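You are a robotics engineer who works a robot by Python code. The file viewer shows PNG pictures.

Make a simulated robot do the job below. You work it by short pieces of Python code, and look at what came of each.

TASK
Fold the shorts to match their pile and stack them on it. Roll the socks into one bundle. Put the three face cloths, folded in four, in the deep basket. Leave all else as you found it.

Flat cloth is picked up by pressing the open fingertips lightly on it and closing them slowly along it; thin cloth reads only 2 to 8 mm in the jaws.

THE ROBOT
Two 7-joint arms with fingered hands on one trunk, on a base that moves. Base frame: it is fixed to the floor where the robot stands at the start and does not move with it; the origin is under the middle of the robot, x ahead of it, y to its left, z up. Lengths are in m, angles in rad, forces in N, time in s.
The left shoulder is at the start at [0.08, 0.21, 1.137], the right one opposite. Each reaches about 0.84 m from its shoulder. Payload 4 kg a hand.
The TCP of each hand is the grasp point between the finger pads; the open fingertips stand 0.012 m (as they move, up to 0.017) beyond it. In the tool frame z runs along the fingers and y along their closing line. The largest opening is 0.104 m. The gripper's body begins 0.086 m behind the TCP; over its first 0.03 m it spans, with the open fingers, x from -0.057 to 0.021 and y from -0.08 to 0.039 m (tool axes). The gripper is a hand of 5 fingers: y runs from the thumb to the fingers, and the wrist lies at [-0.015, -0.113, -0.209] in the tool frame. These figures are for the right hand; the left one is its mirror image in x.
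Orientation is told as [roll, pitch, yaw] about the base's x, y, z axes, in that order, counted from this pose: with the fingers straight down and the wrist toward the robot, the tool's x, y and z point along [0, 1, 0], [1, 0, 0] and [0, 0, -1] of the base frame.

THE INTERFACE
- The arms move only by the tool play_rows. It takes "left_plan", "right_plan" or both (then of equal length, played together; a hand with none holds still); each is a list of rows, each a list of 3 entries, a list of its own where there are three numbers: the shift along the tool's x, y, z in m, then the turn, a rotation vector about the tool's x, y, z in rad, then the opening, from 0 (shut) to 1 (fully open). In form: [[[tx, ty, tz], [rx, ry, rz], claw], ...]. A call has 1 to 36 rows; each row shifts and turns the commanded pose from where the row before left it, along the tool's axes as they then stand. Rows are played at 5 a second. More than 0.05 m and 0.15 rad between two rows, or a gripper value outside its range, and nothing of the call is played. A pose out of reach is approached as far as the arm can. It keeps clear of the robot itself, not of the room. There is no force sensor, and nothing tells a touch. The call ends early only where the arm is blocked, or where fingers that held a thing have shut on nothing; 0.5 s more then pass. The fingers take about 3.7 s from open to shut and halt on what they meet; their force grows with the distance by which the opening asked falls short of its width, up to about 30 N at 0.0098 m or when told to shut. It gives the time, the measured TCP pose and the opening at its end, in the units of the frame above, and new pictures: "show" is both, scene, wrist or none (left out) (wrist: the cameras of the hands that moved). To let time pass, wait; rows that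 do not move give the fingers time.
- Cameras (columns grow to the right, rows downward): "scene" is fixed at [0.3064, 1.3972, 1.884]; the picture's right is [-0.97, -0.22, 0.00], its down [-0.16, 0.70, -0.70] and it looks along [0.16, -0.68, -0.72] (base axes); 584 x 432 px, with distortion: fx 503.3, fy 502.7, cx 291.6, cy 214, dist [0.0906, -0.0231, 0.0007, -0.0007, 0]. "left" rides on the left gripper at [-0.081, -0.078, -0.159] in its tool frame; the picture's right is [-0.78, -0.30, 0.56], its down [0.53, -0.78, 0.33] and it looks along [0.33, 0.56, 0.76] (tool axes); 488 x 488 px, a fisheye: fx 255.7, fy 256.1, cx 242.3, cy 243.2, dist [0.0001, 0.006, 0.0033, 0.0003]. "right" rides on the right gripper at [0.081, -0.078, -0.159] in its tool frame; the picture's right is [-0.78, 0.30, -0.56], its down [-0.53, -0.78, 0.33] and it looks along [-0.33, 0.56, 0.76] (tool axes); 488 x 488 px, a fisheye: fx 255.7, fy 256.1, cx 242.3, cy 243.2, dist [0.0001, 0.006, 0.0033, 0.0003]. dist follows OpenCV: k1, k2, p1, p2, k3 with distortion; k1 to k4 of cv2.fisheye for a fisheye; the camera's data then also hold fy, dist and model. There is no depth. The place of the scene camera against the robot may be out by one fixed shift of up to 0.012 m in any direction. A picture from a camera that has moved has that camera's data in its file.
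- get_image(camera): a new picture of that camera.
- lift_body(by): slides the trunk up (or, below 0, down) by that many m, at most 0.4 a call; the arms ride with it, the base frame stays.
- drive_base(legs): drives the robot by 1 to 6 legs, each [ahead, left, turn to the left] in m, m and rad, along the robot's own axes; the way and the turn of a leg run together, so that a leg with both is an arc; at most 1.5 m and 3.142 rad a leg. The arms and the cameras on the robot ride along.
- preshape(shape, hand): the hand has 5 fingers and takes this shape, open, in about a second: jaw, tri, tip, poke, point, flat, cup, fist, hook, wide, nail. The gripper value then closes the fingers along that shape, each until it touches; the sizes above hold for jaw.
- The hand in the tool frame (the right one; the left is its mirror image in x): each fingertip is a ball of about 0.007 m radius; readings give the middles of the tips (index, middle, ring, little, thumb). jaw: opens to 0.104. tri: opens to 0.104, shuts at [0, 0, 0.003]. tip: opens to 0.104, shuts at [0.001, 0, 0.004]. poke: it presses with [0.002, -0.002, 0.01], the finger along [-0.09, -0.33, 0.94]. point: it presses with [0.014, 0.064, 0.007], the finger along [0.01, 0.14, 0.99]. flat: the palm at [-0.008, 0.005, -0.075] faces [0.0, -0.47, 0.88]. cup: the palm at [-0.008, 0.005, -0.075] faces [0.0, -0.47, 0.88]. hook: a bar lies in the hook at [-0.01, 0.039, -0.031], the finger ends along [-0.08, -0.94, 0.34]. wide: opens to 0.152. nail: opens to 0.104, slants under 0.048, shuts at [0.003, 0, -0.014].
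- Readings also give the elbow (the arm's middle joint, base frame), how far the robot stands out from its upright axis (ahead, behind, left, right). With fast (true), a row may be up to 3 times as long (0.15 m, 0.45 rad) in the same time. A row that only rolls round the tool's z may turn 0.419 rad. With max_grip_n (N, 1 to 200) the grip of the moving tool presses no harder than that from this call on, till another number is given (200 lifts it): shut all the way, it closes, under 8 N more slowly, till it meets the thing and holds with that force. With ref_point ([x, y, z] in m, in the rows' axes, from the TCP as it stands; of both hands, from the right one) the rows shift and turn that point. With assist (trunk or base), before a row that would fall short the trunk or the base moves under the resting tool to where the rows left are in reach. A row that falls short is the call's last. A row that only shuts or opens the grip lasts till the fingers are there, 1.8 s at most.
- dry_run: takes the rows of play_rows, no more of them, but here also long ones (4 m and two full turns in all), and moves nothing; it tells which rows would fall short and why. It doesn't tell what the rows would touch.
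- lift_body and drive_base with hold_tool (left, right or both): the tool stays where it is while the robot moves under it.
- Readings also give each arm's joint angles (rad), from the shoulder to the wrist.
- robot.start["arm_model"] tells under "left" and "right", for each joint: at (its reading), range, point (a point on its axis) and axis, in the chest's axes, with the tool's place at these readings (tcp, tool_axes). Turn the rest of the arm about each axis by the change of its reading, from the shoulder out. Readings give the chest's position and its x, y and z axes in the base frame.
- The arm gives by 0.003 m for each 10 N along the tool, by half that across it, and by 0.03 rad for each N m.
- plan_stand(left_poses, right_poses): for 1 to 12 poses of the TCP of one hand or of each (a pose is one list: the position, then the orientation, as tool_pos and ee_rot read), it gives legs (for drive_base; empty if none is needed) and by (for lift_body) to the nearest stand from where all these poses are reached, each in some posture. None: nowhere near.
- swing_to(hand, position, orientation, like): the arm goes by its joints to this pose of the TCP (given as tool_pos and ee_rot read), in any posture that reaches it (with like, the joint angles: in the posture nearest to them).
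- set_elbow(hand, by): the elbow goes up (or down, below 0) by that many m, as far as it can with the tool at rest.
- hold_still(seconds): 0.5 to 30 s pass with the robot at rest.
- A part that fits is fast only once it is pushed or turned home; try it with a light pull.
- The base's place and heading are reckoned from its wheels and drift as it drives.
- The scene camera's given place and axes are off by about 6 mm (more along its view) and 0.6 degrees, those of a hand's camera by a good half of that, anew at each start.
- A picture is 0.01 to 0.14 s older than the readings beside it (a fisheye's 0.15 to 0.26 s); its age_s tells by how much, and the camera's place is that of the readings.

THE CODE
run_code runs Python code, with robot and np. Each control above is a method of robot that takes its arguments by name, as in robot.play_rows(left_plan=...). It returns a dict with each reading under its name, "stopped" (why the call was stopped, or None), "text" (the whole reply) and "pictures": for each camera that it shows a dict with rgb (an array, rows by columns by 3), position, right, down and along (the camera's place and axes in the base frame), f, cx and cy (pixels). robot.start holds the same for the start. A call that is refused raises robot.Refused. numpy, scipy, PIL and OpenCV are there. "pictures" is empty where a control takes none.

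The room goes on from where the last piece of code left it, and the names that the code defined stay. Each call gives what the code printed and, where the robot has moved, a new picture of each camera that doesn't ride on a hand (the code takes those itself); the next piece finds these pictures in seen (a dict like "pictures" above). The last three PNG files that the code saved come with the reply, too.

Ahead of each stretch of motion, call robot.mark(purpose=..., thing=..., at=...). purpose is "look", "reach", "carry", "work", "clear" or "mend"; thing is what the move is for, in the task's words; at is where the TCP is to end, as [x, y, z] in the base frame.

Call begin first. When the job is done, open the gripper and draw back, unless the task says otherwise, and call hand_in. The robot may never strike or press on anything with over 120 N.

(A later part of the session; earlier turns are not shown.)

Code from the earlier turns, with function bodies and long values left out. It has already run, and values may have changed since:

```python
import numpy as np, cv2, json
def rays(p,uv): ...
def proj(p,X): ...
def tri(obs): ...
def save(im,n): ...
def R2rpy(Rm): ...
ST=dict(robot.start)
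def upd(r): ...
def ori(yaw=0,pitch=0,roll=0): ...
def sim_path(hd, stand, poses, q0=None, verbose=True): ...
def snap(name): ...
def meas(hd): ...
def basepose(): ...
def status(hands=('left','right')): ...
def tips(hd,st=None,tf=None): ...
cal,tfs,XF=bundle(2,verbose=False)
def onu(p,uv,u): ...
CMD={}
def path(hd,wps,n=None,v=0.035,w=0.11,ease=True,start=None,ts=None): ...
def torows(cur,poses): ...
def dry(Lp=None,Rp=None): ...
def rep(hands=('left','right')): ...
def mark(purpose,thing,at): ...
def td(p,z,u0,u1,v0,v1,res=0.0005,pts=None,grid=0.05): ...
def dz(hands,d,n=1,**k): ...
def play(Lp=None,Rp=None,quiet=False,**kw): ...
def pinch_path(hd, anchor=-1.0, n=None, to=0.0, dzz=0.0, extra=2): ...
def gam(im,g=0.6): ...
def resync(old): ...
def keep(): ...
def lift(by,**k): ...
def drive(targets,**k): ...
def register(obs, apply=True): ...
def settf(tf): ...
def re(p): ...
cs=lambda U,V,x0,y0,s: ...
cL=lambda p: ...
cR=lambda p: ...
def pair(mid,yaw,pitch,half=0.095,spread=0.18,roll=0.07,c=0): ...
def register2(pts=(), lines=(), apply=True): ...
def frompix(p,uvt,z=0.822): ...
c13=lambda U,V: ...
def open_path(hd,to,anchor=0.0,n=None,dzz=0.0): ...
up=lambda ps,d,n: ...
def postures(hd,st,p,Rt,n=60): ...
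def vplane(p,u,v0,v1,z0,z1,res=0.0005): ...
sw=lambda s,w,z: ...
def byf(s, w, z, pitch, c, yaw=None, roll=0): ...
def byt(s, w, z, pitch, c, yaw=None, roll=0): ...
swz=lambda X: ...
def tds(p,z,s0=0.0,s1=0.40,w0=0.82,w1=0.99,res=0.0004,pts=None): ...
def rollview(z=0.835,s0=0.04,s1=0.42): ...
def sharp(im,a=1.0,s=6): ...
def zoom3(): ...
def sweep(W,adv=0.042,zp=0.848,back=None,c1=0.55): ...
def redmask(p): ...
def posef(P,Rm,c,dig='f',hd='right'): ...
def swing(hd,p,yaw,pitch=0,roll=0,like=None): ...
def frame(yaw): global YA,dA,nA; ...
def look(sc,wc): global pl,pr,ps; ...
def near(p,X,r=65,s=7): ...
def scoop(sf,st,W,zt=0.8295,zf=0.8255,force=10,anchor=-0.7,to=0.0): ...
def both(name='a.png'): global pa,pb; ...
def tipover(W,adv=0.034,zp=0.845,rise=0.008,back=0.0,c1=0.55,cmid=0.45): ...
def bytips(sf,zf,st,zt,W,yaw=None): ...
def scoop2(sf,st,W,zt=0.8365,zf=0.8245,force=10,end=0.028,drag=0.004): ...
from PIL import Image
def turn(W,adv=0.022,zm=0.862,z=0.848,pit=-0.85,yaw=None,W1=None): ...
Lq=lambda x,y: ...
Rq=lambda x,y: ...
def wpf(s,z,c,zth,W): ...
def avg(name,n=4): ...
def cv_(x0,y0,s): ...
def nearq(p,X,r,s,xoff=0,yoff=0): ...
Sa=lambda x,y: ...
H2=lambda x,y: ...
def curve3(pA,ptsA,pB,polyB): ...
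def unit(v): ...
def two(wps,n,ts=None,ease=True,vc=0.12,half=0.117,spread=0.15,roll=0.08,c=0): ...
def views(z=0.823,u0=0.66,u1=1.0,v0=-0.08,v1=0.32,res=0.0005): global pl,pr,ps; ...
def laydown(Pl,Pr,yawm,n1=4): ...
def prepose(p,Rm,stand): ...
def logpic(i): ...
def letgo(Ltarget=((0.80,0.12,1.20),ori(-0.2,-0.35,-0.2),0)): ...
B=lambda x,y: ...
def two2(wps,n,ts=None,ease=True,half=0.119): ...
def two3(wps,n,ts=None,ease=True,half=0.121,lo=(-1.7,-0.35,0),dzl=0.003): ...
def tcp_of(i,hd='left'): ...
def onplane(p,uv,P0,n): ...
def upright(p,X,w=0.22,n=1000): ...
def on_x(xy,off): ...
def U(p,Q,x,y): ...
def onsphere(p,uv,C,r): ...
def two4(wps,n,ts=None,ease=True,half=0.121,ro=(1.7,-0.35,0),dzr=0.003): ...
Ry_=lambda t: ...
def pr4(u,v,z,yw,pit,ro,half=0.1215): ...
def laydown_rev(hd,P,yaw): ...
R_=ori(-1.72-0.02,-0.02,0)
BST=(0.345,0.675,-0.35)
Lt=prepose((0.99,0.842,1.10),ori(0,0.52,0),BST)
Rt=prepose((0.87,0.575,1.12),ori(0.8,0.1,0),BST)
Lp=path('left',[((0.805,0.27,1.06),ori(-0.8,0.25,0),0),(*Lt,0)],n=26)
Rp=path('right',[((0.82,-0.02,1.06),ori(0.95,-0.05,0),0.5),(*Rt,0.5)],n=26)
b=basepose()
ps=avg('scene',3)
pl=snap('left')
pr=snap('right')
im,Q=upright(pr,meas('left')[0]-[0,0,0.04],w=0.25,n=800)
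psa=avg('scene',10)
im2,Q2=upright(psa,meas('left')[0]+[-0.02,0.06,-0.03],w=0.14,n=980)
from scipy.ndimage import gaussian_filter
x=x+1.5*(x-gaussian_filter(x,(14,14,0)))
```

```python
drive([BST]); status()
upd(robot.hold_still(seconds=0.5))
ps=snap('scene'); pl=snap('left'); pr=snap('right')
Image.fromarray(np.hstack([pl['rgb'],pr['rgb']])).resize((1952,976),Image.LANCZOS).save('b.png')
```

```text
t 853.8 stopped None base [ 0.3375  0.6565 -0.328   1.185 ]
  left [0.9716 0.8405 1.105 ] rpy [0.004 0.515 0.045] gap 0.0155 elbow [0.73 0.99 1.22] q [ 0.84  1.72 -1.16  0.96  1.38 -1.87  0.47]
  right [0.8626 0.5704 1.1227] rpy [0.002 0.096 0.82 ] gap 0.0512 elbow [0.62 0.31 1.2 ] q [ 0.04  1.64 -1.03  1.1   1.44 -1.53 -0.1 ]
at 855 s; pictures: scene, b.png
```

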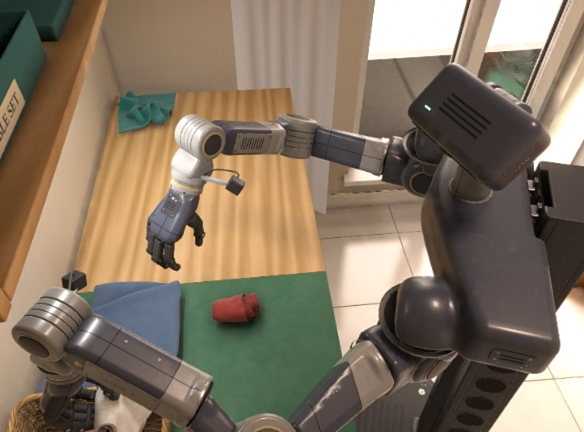

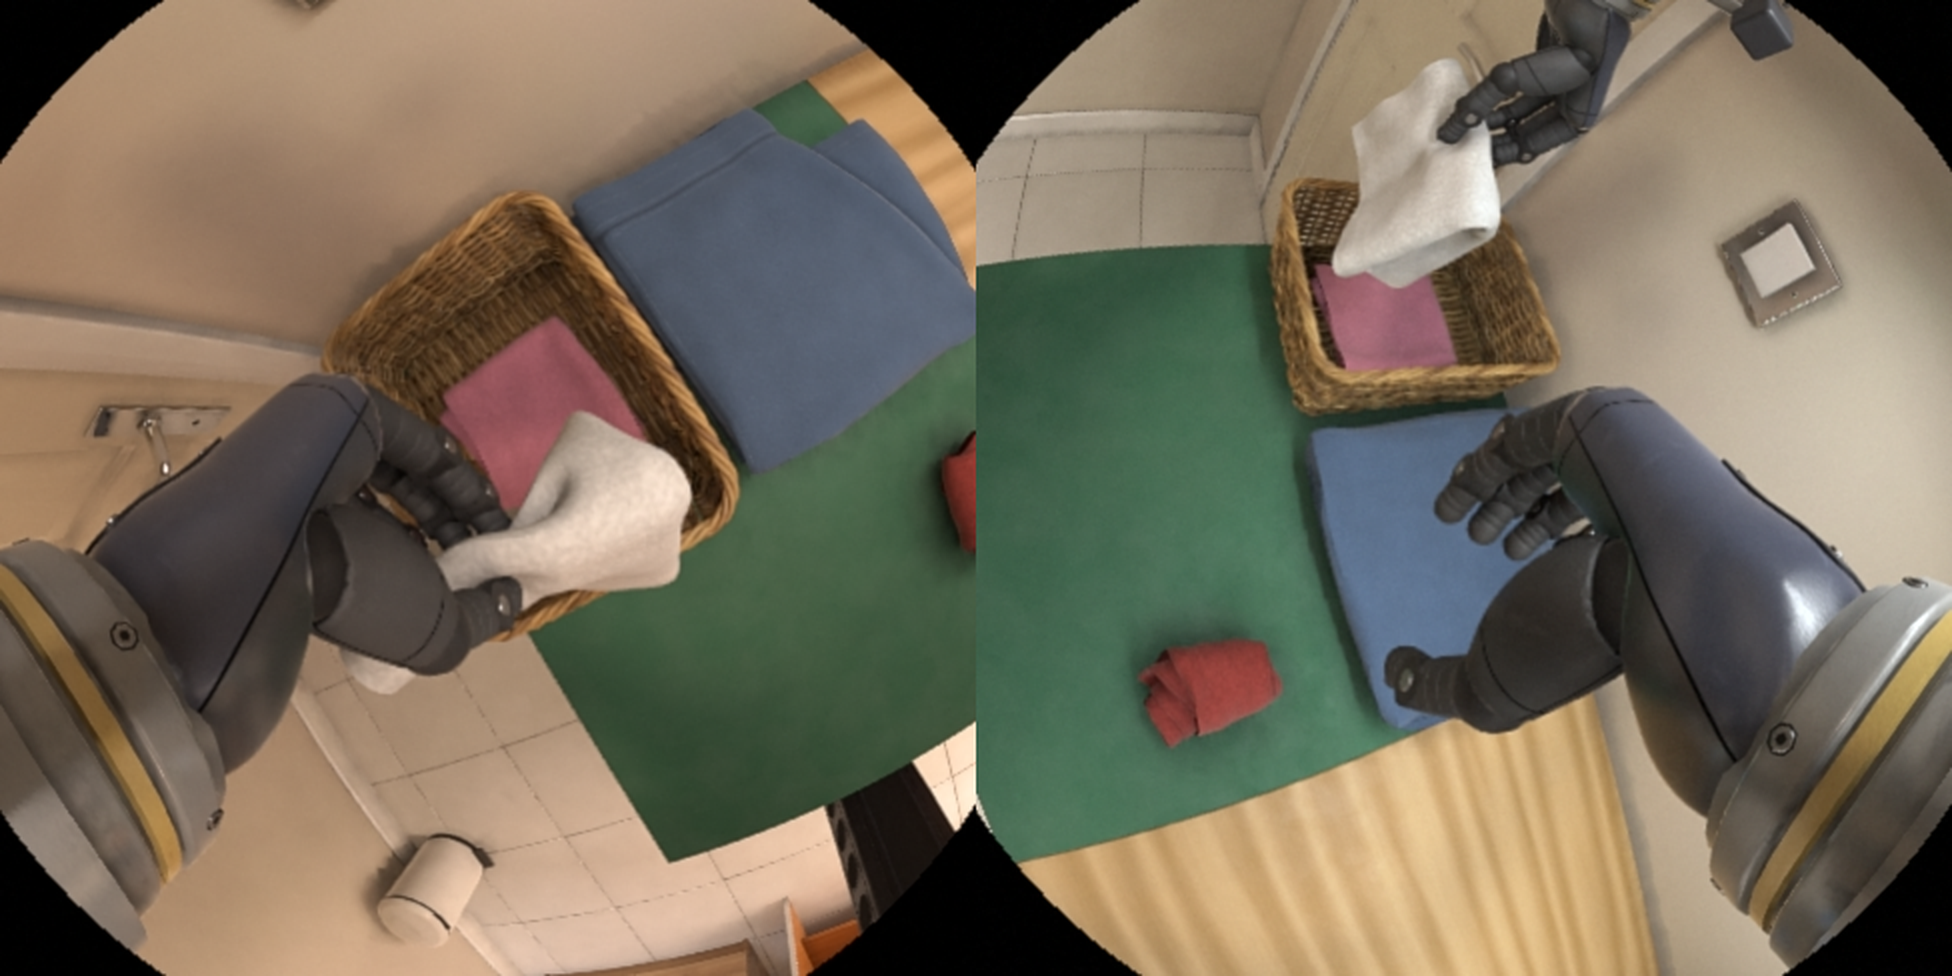

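```python
register2(pts=[(pl,H2(806,81),XF['matf']),(pl,H2(668,862),np.array([0.548,0.967,0.82]))],
          lines=[(pr,H2(1022-976,862),1,0.417,0.82),(pr,H2(1350-976,757),1,0.417,0.82),(pl,H2(845,122),1,0.417,0.82),(pr,H2(1100-976,250),1,0.967,0.82)])
status(); print(CMD['left'][0],R2rpy(CMD['left'][1]))
pl=re(pl); pr=re(pr); P_=meas('left')[0]
print('T closed',tri([(pl,H2(677,578)),(pr,H2(1337-976,270))])[0]-P_)
print('F closed',tri([(pl,H2(580,410)),(pr,H2(1398-976,287))]),tri([(pl,H2(580,410)),(pr,H2(1398-976,287))])[0]-P_)
for k,xy in [('F closed',(1398,287)),('T closed',(1337,270))]:
    d=rays(pr,H2(xy[0]-976,xy[1]))[0]; o=pr['position']; t=(P_[1]-0.065-o[1])/d[1]; print(k,(o+t*d-P_).round(3))
# open-side corners from the earlier scene picture
Pq=tcp_of(psa['id']); Rq=ori(0.375,0,0); ex=Rq[:,0]; ey=np.cross(ex,[0,0,1.]); o=np.array(psa['position'])
for k,xy in [('F out',(285,780)),('F in',(340,797)),('T in',(585,757)),('T out',(708,733))]:
    for off in (0.06,0.075):
        d=Q2[xy[1],xy[0]]-o; t=((Pq+off*ex-o)@ex)/(d@ex); q=o+t*d-Pq; print(k,off,round(q@ey,3),round(q[2],3),end=' | ')
    print()
save(np.hstack([gam(td(p,0.845,0.88,1.24,0.68,1.0,res=0.0004),0.8) for p in (pl,pr)]),'a.png')
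```

```text
reg [ 0.0047 -0.0062  0.0069] res [-0.3  0.5  0.5 -0.5 -2.9  0.2 -0.1  1.3]
t 854.4 stopped None base [ 0.3395  0.6616 -0.3349  1.185 ]
  left [0.9747 0.8403 1.1053] rpy [0.004 0.515 0.037] gap 0.0155 elbow [0.74 0.99 1.22] q [ 0.84  1.72 -1.16  0.96  1.38 -1.87  0.47]
  right [0.8637 0.5711 1.1228] rpy [0.002 0.096 0.813] gap 0.0512 elbow [0.62 0.31 1.2 ] q [ 0.04  1.64 -1.03  1.11  1.44 -1.53 -0.1 ]
[0.9841 0.8392 1.0999] [-0.0082  0.5248  0.0059]
T closed [-0.06   -0.047  -0.1004]
F closed (array([1.0171, 0.812 , 0.9431]), [0.016, 0.016]) [ 0.0424 -0.0283 -0.1622]
F closed [-0.017 -0.065 -0.095]
T closed [-0.072 -0.065 -0.077]
F out 0.06 0.034 -0.094 | F out 0.075 0.037 -0.073 | 
F in 0.06 0.026 -0.102 | F in 0.075 0.029 -0.08 | 
T in 0.06 -0.012 -0.105 | T in 0.075 -0.008 -0.083 | 
T out 0.06 -0.032 -0.105 | T out 0.075 -0.027 -0.084 |
at 855 s; pictures: a.png
```

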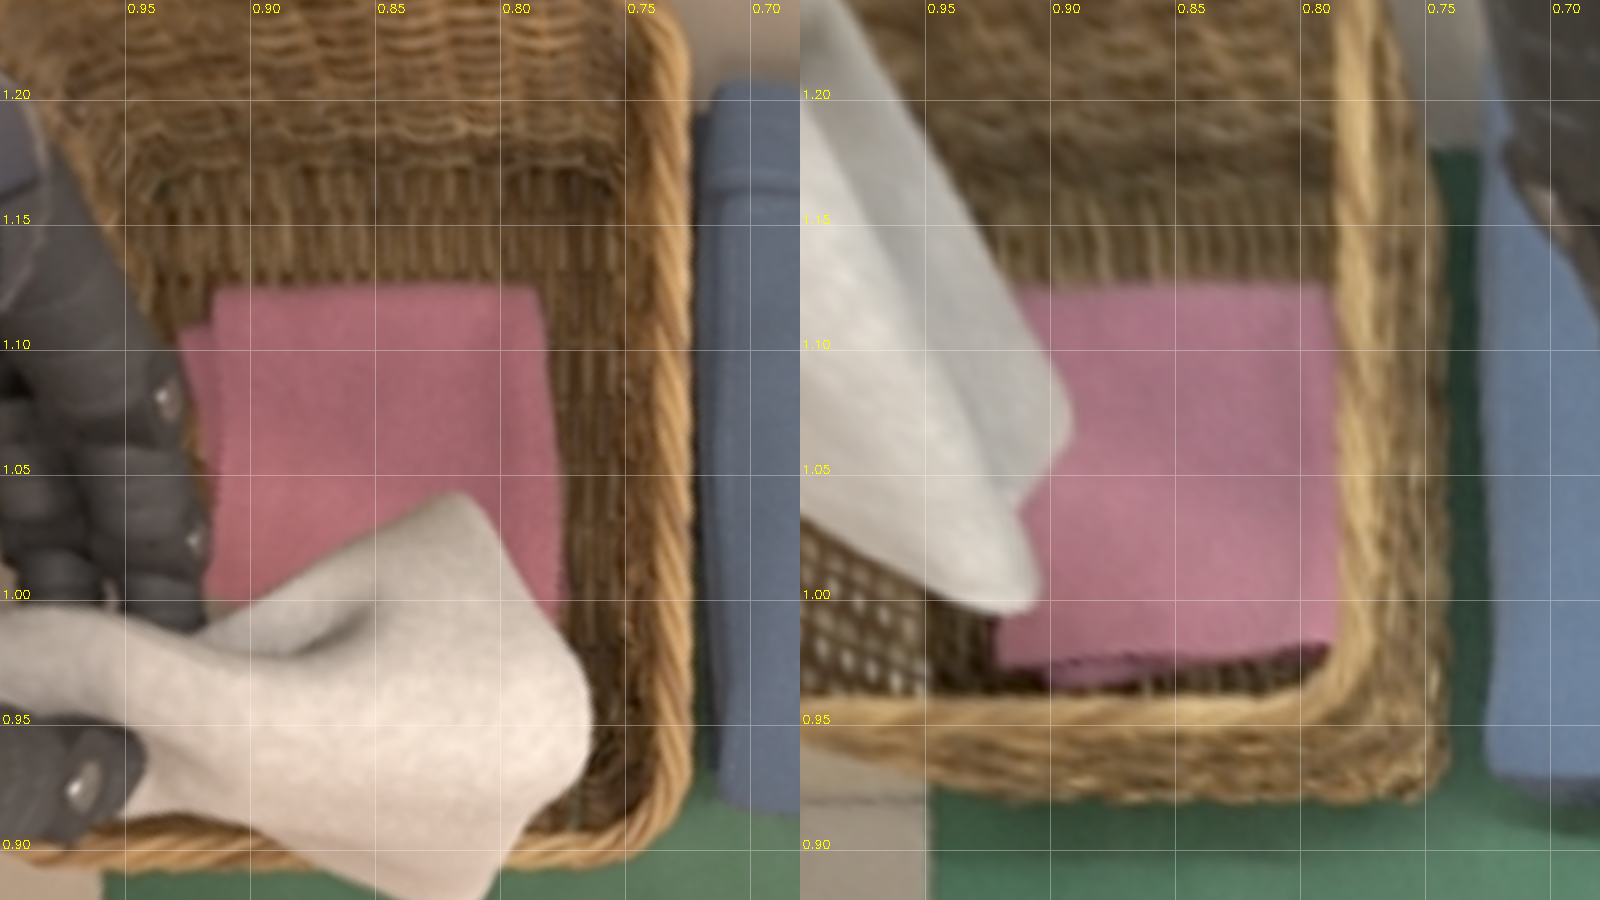

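```python
Lp=path('left',[((1.005,0.846,1.07),ori(0.04,0.53,0),0),((1.0,0.847,1.02),ori(0.06,0.55,0),0),((0.982,0.847,0.968),ori(0.08,0.56,0),0)],n=12)
mark('carry','white face cloth',(1.08,0.85,0.878))
if dry(Lp,None): play(Lp,None)
pl=snap('left'); pr=snap('right')
im,Q=upright(pr,np.array([0.99,0.83,0.90]),w=0.26,n=900)
save(np.hstack([sharp(gam(im,0.8),0.8,6),near(pl,np.array([0.98,0.82,0.90]),r=90,s=5)]),'a.png')
```

```text
DRY: every row is in reach
l t=857.7 p [0.9738 0.8497 0.9729] d(mm) [-8.2  2.7  4.9] dR [ 0.009 -0.009  0.027] gap 0.0155 tipz [0.9572 0.9559 0.9602 0.9702 0.9706] elb [0.73 1.01 1.15]
at 858 s; pictures: scene, a.png
```

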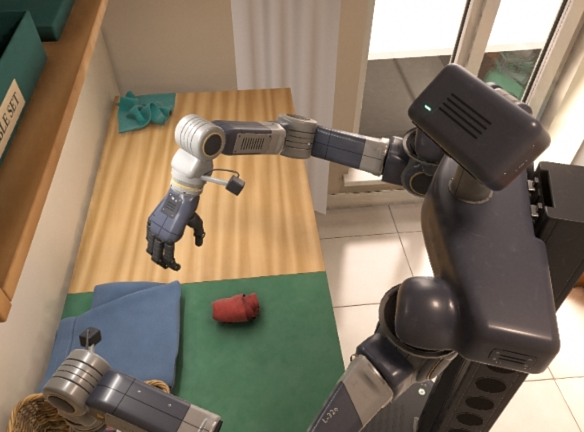

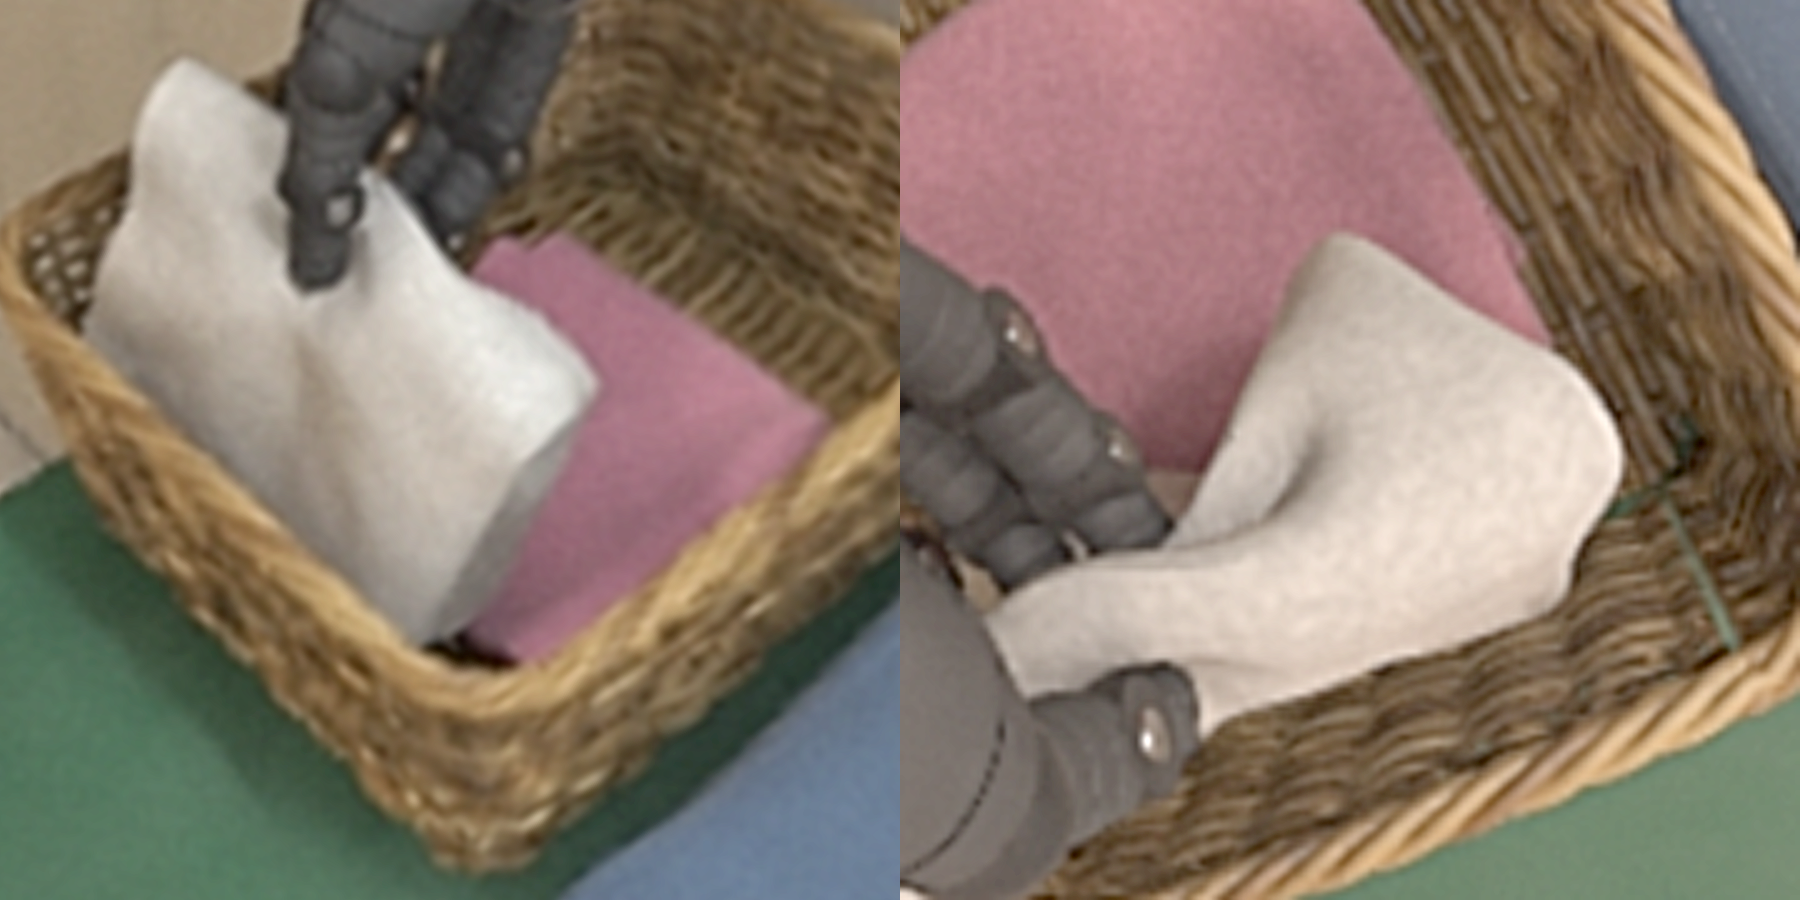

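```python
off=np.array([-0.007,0.003,0.005])
Wm=[((0.973,0.85,0.948),0.08,0.56),((1.012,0.85,0.942),0.07,0.53),((1.055,0.85,0.927),0.05,0.42)]
Lp=path('left',[(np.array(p)-off,ori(y-0.025,pt,0),0) for p,y,pt in Wm],n=12)
if dry(Lp,None): play(Lp,None)
pl=snap('left'); pr=snap('right')
im,Q=upright(pr,np.array([1.02,0.83,0.88]),w=0.26,n=900)
save(np.hstack([sharp(gam(im,0.8),0.8,6),near(pl,np.array([1.02,0.83,0.88]),r=112,s=900/224)[:900,:900]]),'a.png')
```

```text
DRY: every row is in reach
l t=860.8 p [1.0545 0.8522 0.9283] d(mm) [-7.5  5.2  6.3] dR [ 0.013 -0.009  0.028] gap 0.0155 tipz [0.9121 0.913  0.9169 0.9281 0.9239] elb [0.75 0.97 1.14]
at 861 s; pictures: scene, a.png
```

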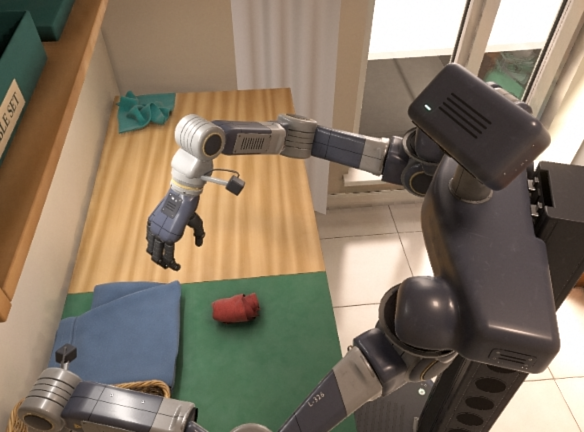

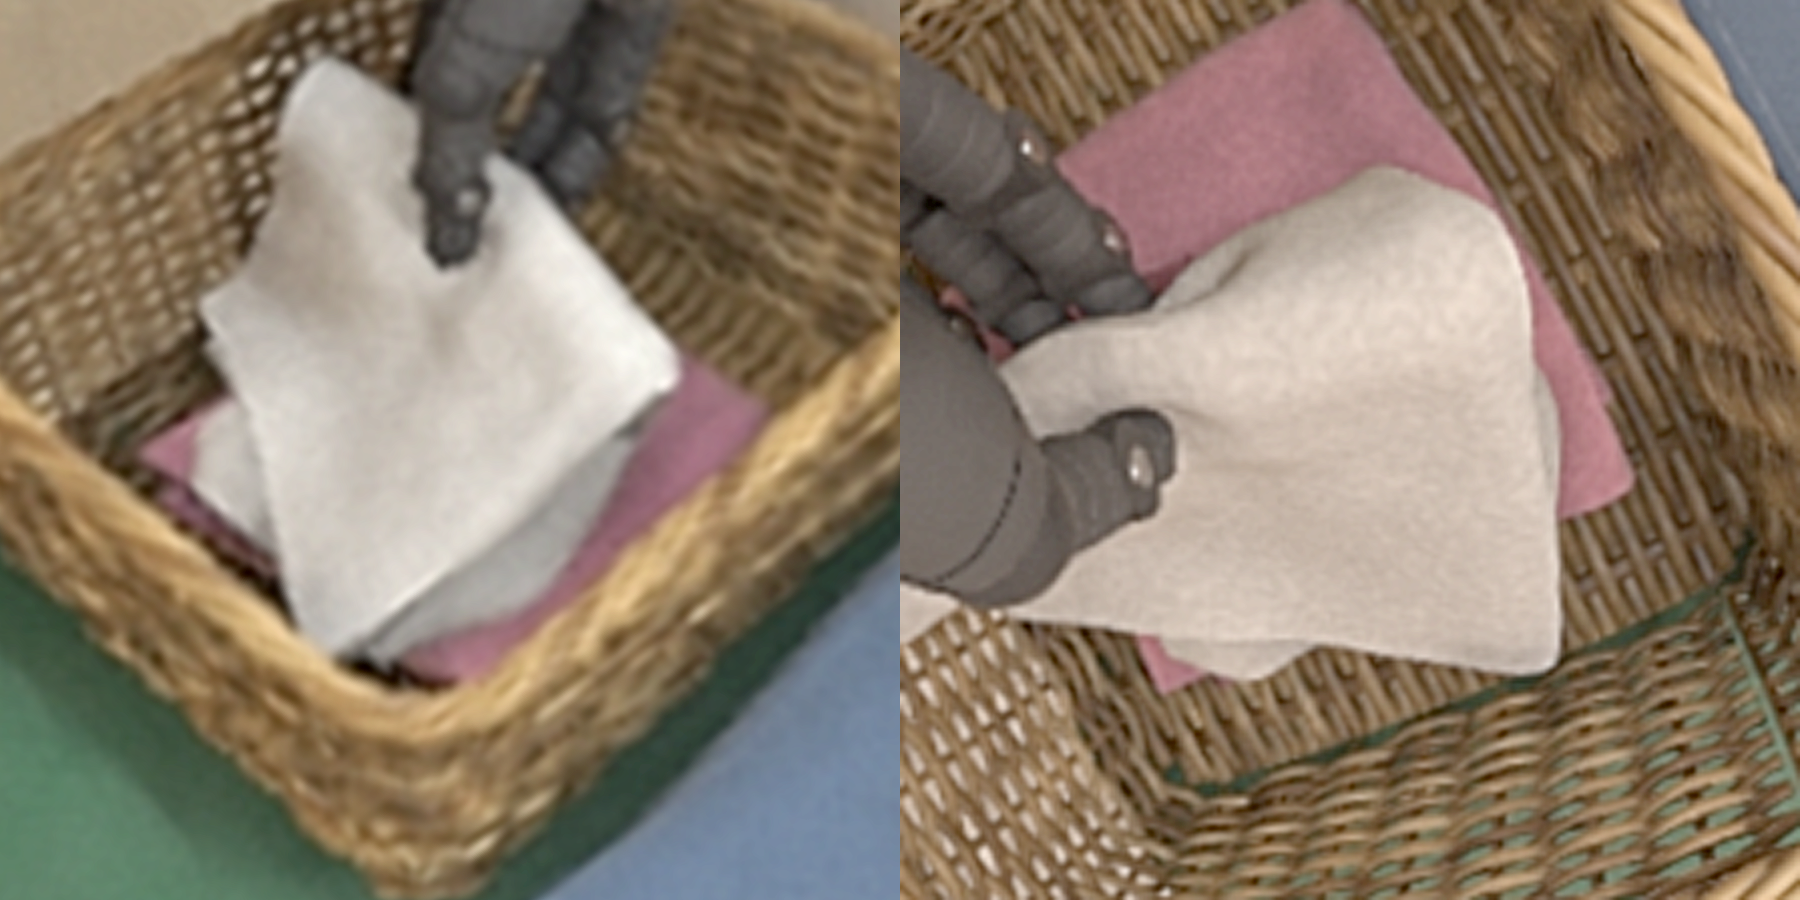

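```python
off=np.array([-0.007,0.005,0.006])
Wm=[((1.080,0.852,0.902),0.03,0.32),((1.094,0.853,0.880),0.0,0.17)]
Lp=path('left',[(np.array(p)-off,ori(y-0.025,pt,0),0) for p,y,pt in Wm],n=8)
if dry(Lp,None): play(Lp,None)
pl=snap('left'); pr=snap('right')
im,Q=upright(pr,np.array([1.04,0.84,0.87]),w=0.26,n=900)
save(np.hstack([sharp(gam(im,0.8),0.8,6),gam(td(pl,0.86,0.88,1.24,0.68,1.0,res=0.0004),0.8)]),'a.png')
```

```text
DRY: every row is in reach
l t=862.9 p [1.0938 0.8543 0.8804] d(mm) [-7.2  6.3  6.4] dR [ 0.014 -0.009  0.026] gap 0.0158 tipz [0.8668 0.8676 0.8714 0.884  0.8736] elb [0.73 0.98 1.11]
at 863 s; pictures: scene, a.png
```

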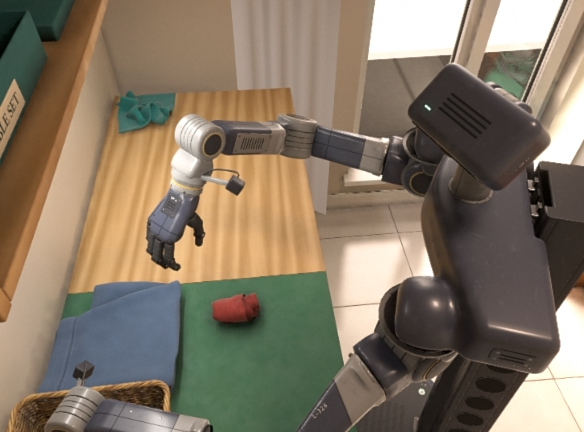

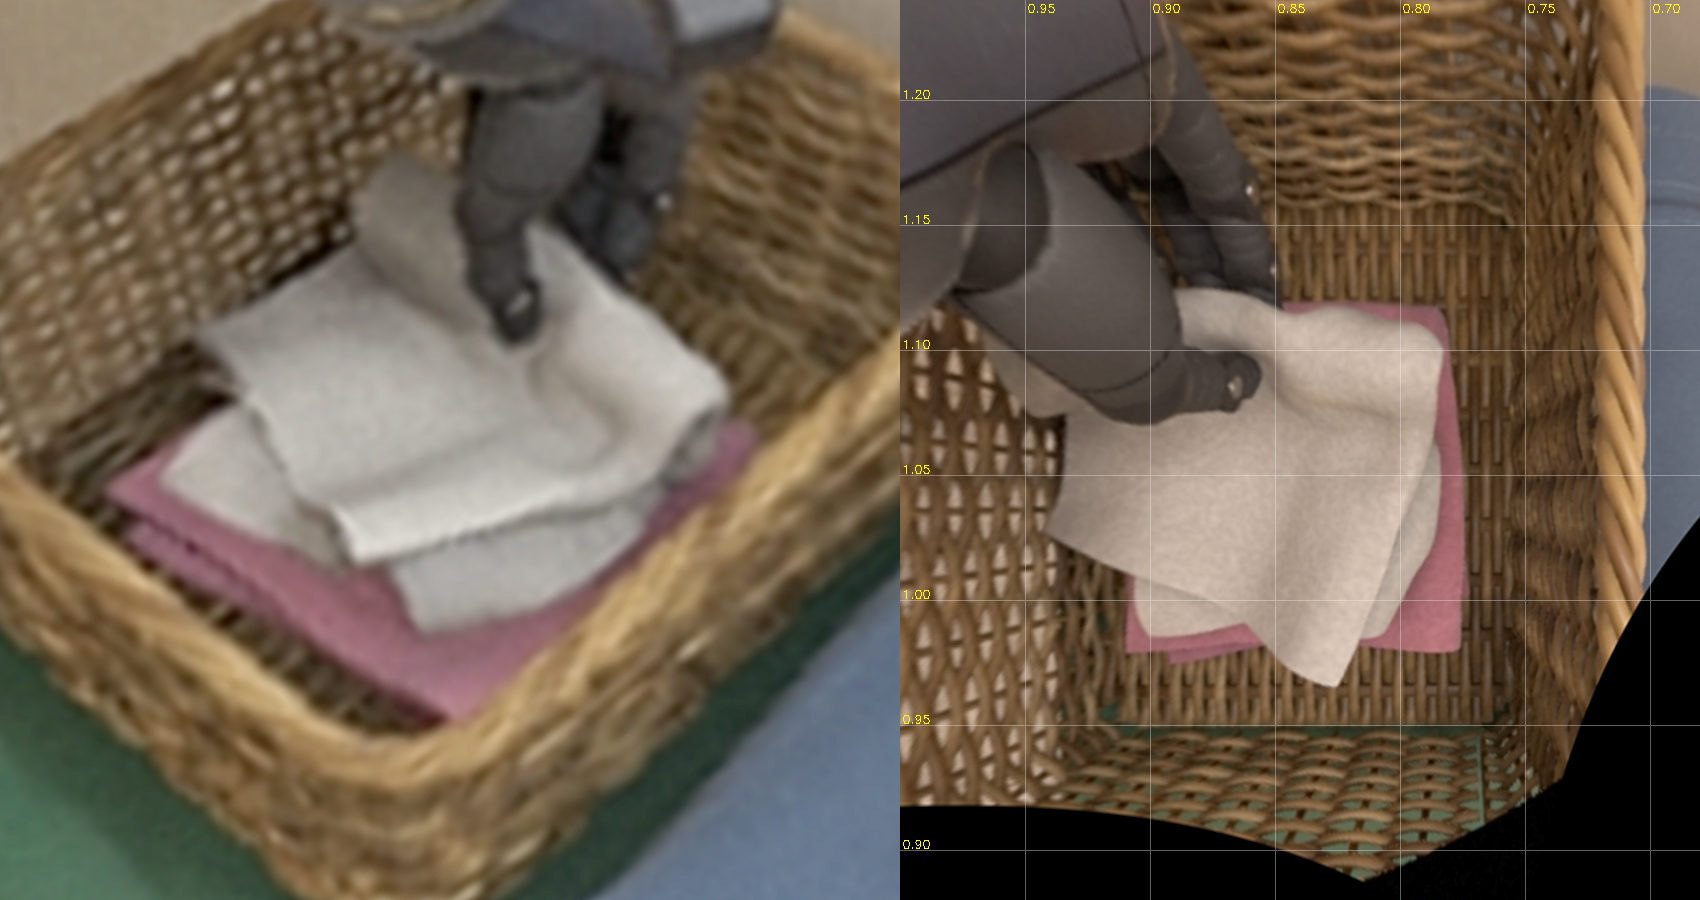

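```python
def TDuv(p,x,y,z,u1=1.24,v1=1.0,res=0.0004): return np.array(proj(p,np.array([[u1-y*res,v1-x*res,z]])))[0]
for k,a,b_ in [('T closed',(355,560),(436,686)),('T open',(195,337),(147,535)),('F closed',(425,633),(482,636)),('F open',(160,480),(247,634)),('crest closed',(725,400),(541,350)),('F side',(645,520),(540,500))]:
    print(k,tri([(pr,U(pr,Q,*a)),(pl,TDuv(pl,*b_,0.86))]))
print(tips('left'))
```

```text
T closed (array([0.979 , 0.816 , 0.8945]), [0.0002, 0.0002])
T open (array([1.0261, 0.9372, 0.8621]), [0.0016, 0.0016])
F closed (array([0.9886, 0.8037, 0.867 ]), [0.0024, 0.0024])
F open (array([0.9842, 0.9064, 0.8518]), [0.0004, 0.0004])
crest closed (array([1.0883, 0.7813, 0.8963]), [0.0003, 0.0003])
F side (array([1.0425, 0.7778, 0.8886]), [0.0053, 0.0053])
[[1.1074 0.8485 0.8738]
 [1.1074 0.8655 0.8746]
 [1.1036 0.8827 0.8784]
 [1.1077 0.8966 0.891 ]
 [1.0843 0.8551 0.8806]]
at 863 s; pictures: none, as the robot has not moved
```

```python
off=np.array([-0.007,0.006,0.006])
Wm=[((1.099,0.852,0.875),0.03,0.12,0.14),((1.104,0.852,0.875),0.03,0.02,0.28),((1.110,0.852,0.877),0.03,-0.08,0.42),((1.110,0.852,0.892),0.03,-0.1,0.44),((1.09,0.85,0.975),0.0,-0.05,0.44)]
Lp=path('left',[(np.array(p)-off,ori(y-0.025,pt,0),c) for p,y,pt,c in Wm],n=19,ts=[0.16,0.36,0.56,0.7,1],ease=False)
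mark('clear','white face cloth',(1.09,0.85,0.975))
if dry(Lp,None): play(Lp,None)
pl=snap('left'); pr=snap('right')
im,Q=upright(pr,np.array([1.04,0.84,0.87]),w=0.26,n=900)
save(np.hstack([sharp(gam(im,0.8),0.8,6),gam(td(pl,0.862,0.88,1.24,0.68,1.0,res=0.0004),0.8)]),'a.png')
```

```text
DRY: every row is in reach
!!! STOPPED/SHORT None
time_s: 867.4
left_tool_pos: [0.7667, 1.1408, 0.9755]
left_ee_rot: [0.009, -0.065, 0.325]
left_finger_gap: 0.0459
left_elbow: [0.352, 1.187, 1.128]
right_tool_pos: [0.6422, 0.8048, 1.1228]
right_ee_rot: [0.002, 0.096, 1.136]
right_finger_gap: 0.0512
right_elbow: [0.493, 0.481, 1.194]
left joints allow a turn about the tool's z of: [1.396, -1.571]
robot x, y, heading: [0.1165, 0.7247, -0.012]
t 867.4 stopped None base [ 0.3395  0.6616 -0.3349  1.1851]
  left [1.0882 0.8498 0.9755] rpy [ 0.009 -0.065  0.002] gap 0.0459 elbow [0.71 1.03 1.13] q [ 0.98  1.4  -1.33  1.2   0.94 -1.11  0.57]
Traceback (most recent call last):
  File "code293", line 5, in <module>
    if dry(Lp,None): play(Lp,None)
                     ~~~~^^^^^^^^^
  File "code18", line 17, in play
    print('!!! STOPPED/SHORT',r['stopped']); print('\n'.join(l for l in r['text'].split('\n') if not any(x in l for x in('fingertips','joint angles','chest','shape','stands','trunk travel')))); sync(hands); status(hands); raise RuntimeError('stopped')
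                                                                                                                                                                                                                              ^^^^^^^^^^^^^^^^^^^^^^^^^^^^^
RuntimeError: stopped
at 867 s; pictures: scene
```

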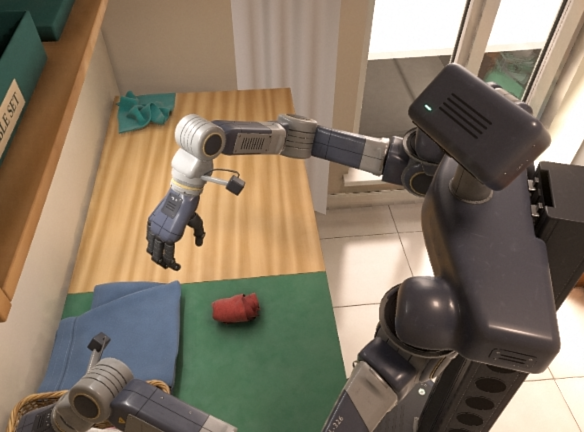

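```python
pl=avg('left',2); pr=avg('right',2)
im,Q=upright(pr,np.array([1.05,0.85,0.87]),w=0.26,n=900)
save(np.hstack([sharp(gam(im,0.8),0.8,6),gam(td(pl,0.862,0.88,1.24,0.68,1.0,res=0.0004),0.8)]),'a.png')
```

```text
at 867 s; pictures: a.png
```

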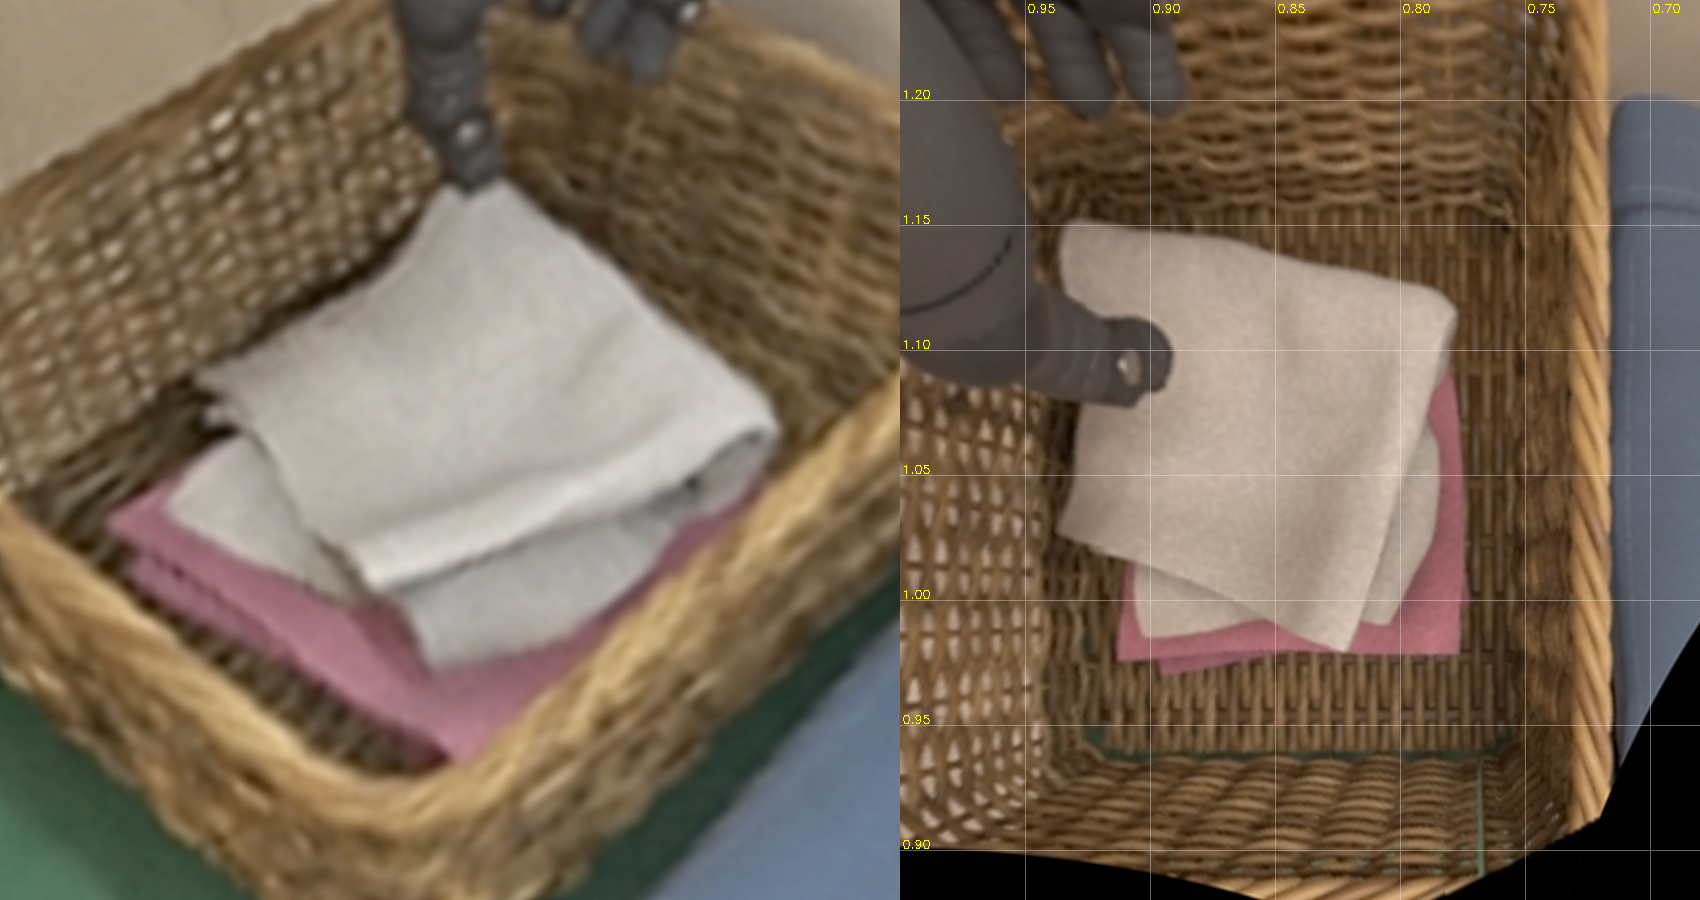

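```python
RS=ori(-1.38,-0.06,0)
Lp=path('left',[((1.04,0.85,0.975),ori(-0.8,-0.05,0),0.58),((1.003,0.853,0.93),RS,0.67)],n=15)
b=basepose(); sim_path('left',b,[(p,R) for p,R,c in Lp[4::5]]+[(np.array([1.003,0.84,0.86]),RS)])
mark('mend','white face cloth',(1.003,0.853,0.86))
pl0=pl
if dry(Lp,None): play(Lp,None)
pl=avg('left',2); pr=snap('right')
im,Q3=upright(pl,np.array([1.02,0.85,0.865]),w=0.22,n=900)
save(np.hstack([sharp(gam(im,0.8),0.8,6),gam(td(pl,0.855,0.88,1.24,0.68,1.0,res=0.0004,pts=tips('left')),0.8)]),'a.png')
```

```text
left [1.064 0.85  0.975] err 0.000 0.00 q [ 1.05  1.36 -1.27  1.16  1.26 -1.05 -0.02] elbow [0.69 1.04 1.12]
left [1.029 0.85  0.969] err 0.000 0.00 q [ 1.05  1.32 -1.16  1.    1.63 -1.27 -0.81] elbow [0.69 1.04 1.11]
left [1.003 0.853 0.93 ] err 0.000 0.00 q [ 0.98  1.28 -1.14  0.81  1.75 -1.48 -1.31] elbow [0.7  1.02 1.09]
left [1.003 0.84  0.86 ] err 0.000 0.00 q [ 0.94  1.17 -1.16  0.75  1.7  -1.38 -1.4 ] elbow [0.7  1.   1.06]
DRY: every row is in reach
l t=870.8 p [1.0036 0.8528 0.93  ] d(mm) [ 0.6 -0.2  0. ] dR [ 0.003  0.008 -0.002] gap 0.068 tipz [0.921  0.9207 0.9242 0.9374 0.918 ] elb [0.7  1.02 1.09]
at 871 s; pictures: scene, a.png
```

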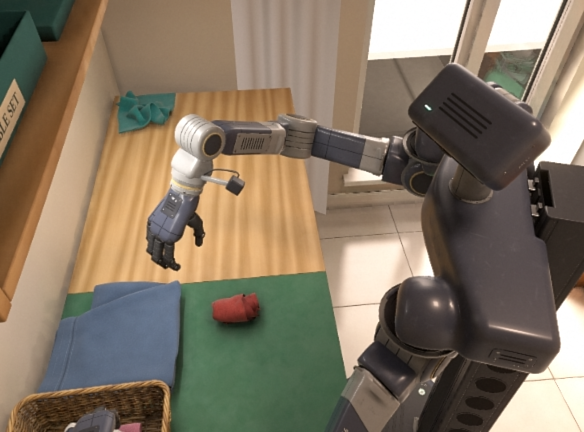

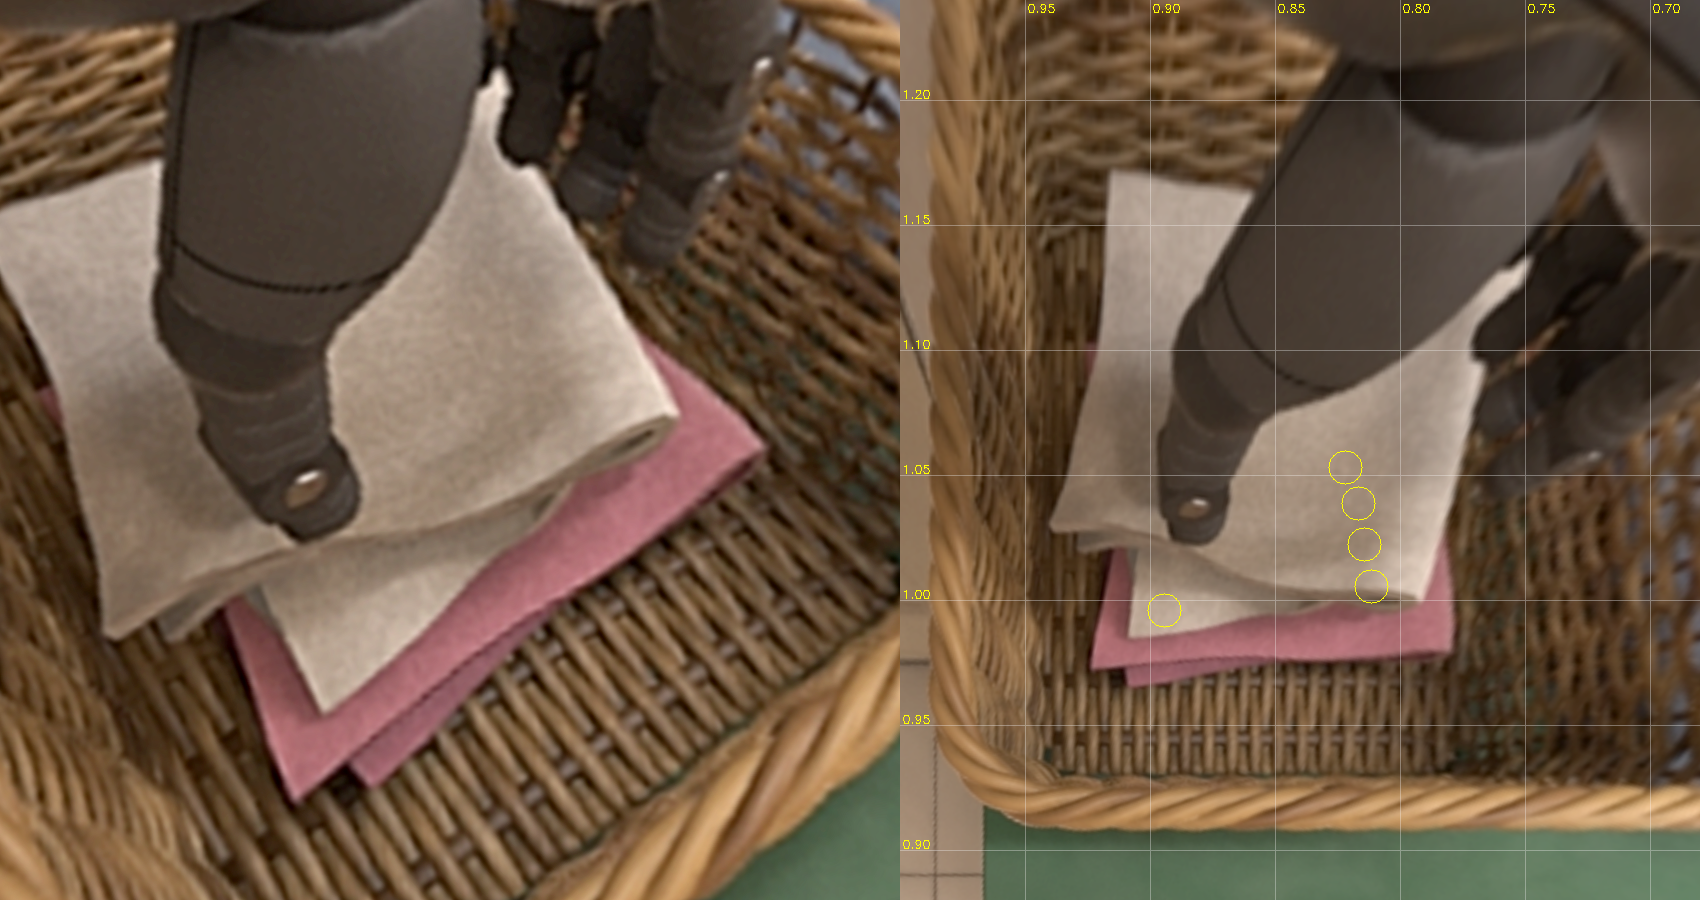

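```python
Lp=path('left',[((1.002,0.853,0.862),RS,0.67)],n=7)
play(Lp,None,max_grip_n=12)
pl=snap('left'); pr=snap('right')
im,Q3=upright(pl,np.array([1.02,0.85,0.865]),w=0.22,n=900); im2,Q=upright(pr,np.array([1.03,0.84,0.87]),w=0.26,n=900)
save(np.hstack([sharp(gam(im,0.8),0.8,6),sharp(gam(im2,0.8),0.8,6)]),'a.png')
```

```text
l t=872.6 p [1.0022 0.853  0.8644] d(mm) [ 0.2 -0.   2.4] dR [-0.002  0.004 -0.001] gap 0.0683 tipz [0.8554 0.8563 0.8589 0.8721 0.8522] elb [0.69 1.01 1.06]
at 873 s; pictures: scene, a.png
```

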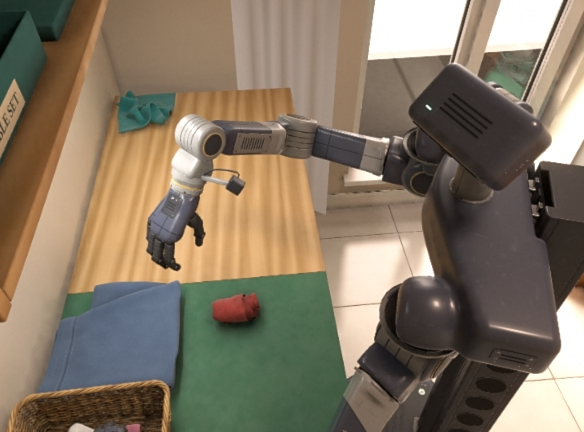

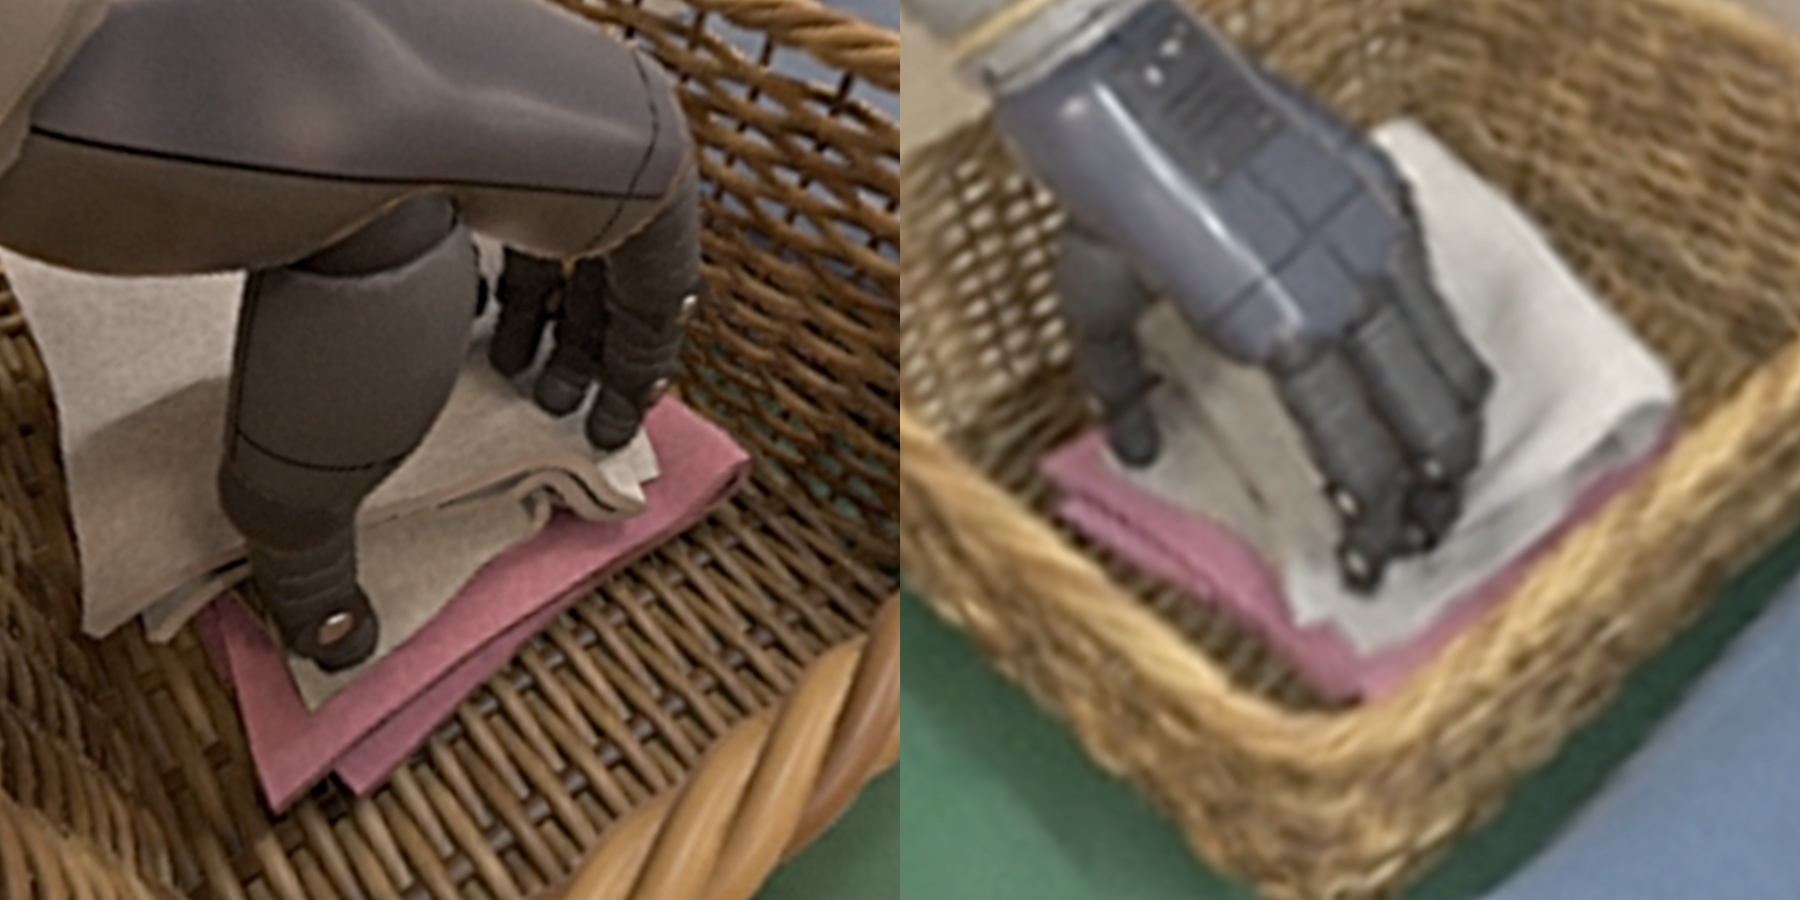

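```python
p0,R0=CMD['left']; T=p0+R0@np.array([0,-0.008-0.052*0.67,0.003])+[0,0,-0.003]
def sp(c): return posef(T,ori(-1.38,-np.arcsin(0.0078/(0.015+0.104*c))-0.004,0),c,'t','left')
Lp=path('left',[sp(0.67)],n=2,ease=False)+[sp(c) for c in np.linspace(0.70,0.99,10)]+[sp(0.99)]
if dry(Lp,None): play(Lp,None)
pl=snap('left'); pr=snap('right')
im,Q3=upright(pl,np.array([1.02,0.85,0.865]),w=0.22,n=900); im2,Q=upright(pr,np.array([1.03,0.84,0.87]),w=0.26,n=900)
save(np.hstack([sharp(gam(im,0.8),0.8,6),sharp(gam(im2,0.8),0.8,6)]),'a.png'); print(tips('left'))
```

```text
DRY: left hand would fall short: row 2, 3, 4, 5, 6, 7 (row 2: joint 4 at its end (1 is at the shoulder); short by 0.018 m and 0.489 rad; another posture of the arm reaches the last pose; with assist the robot looks for a place from which the rows are in reach)
[[0.9603 0.8432 0.8626]
 [0.9674 0.8267 0.8646]
 [0.9732 0.8119 0.8682]
 [0.981  0.7999 0.8823]
 [1.0414 0.8681 0.8586]]
at 873 s; pictures: scene, a.png
```

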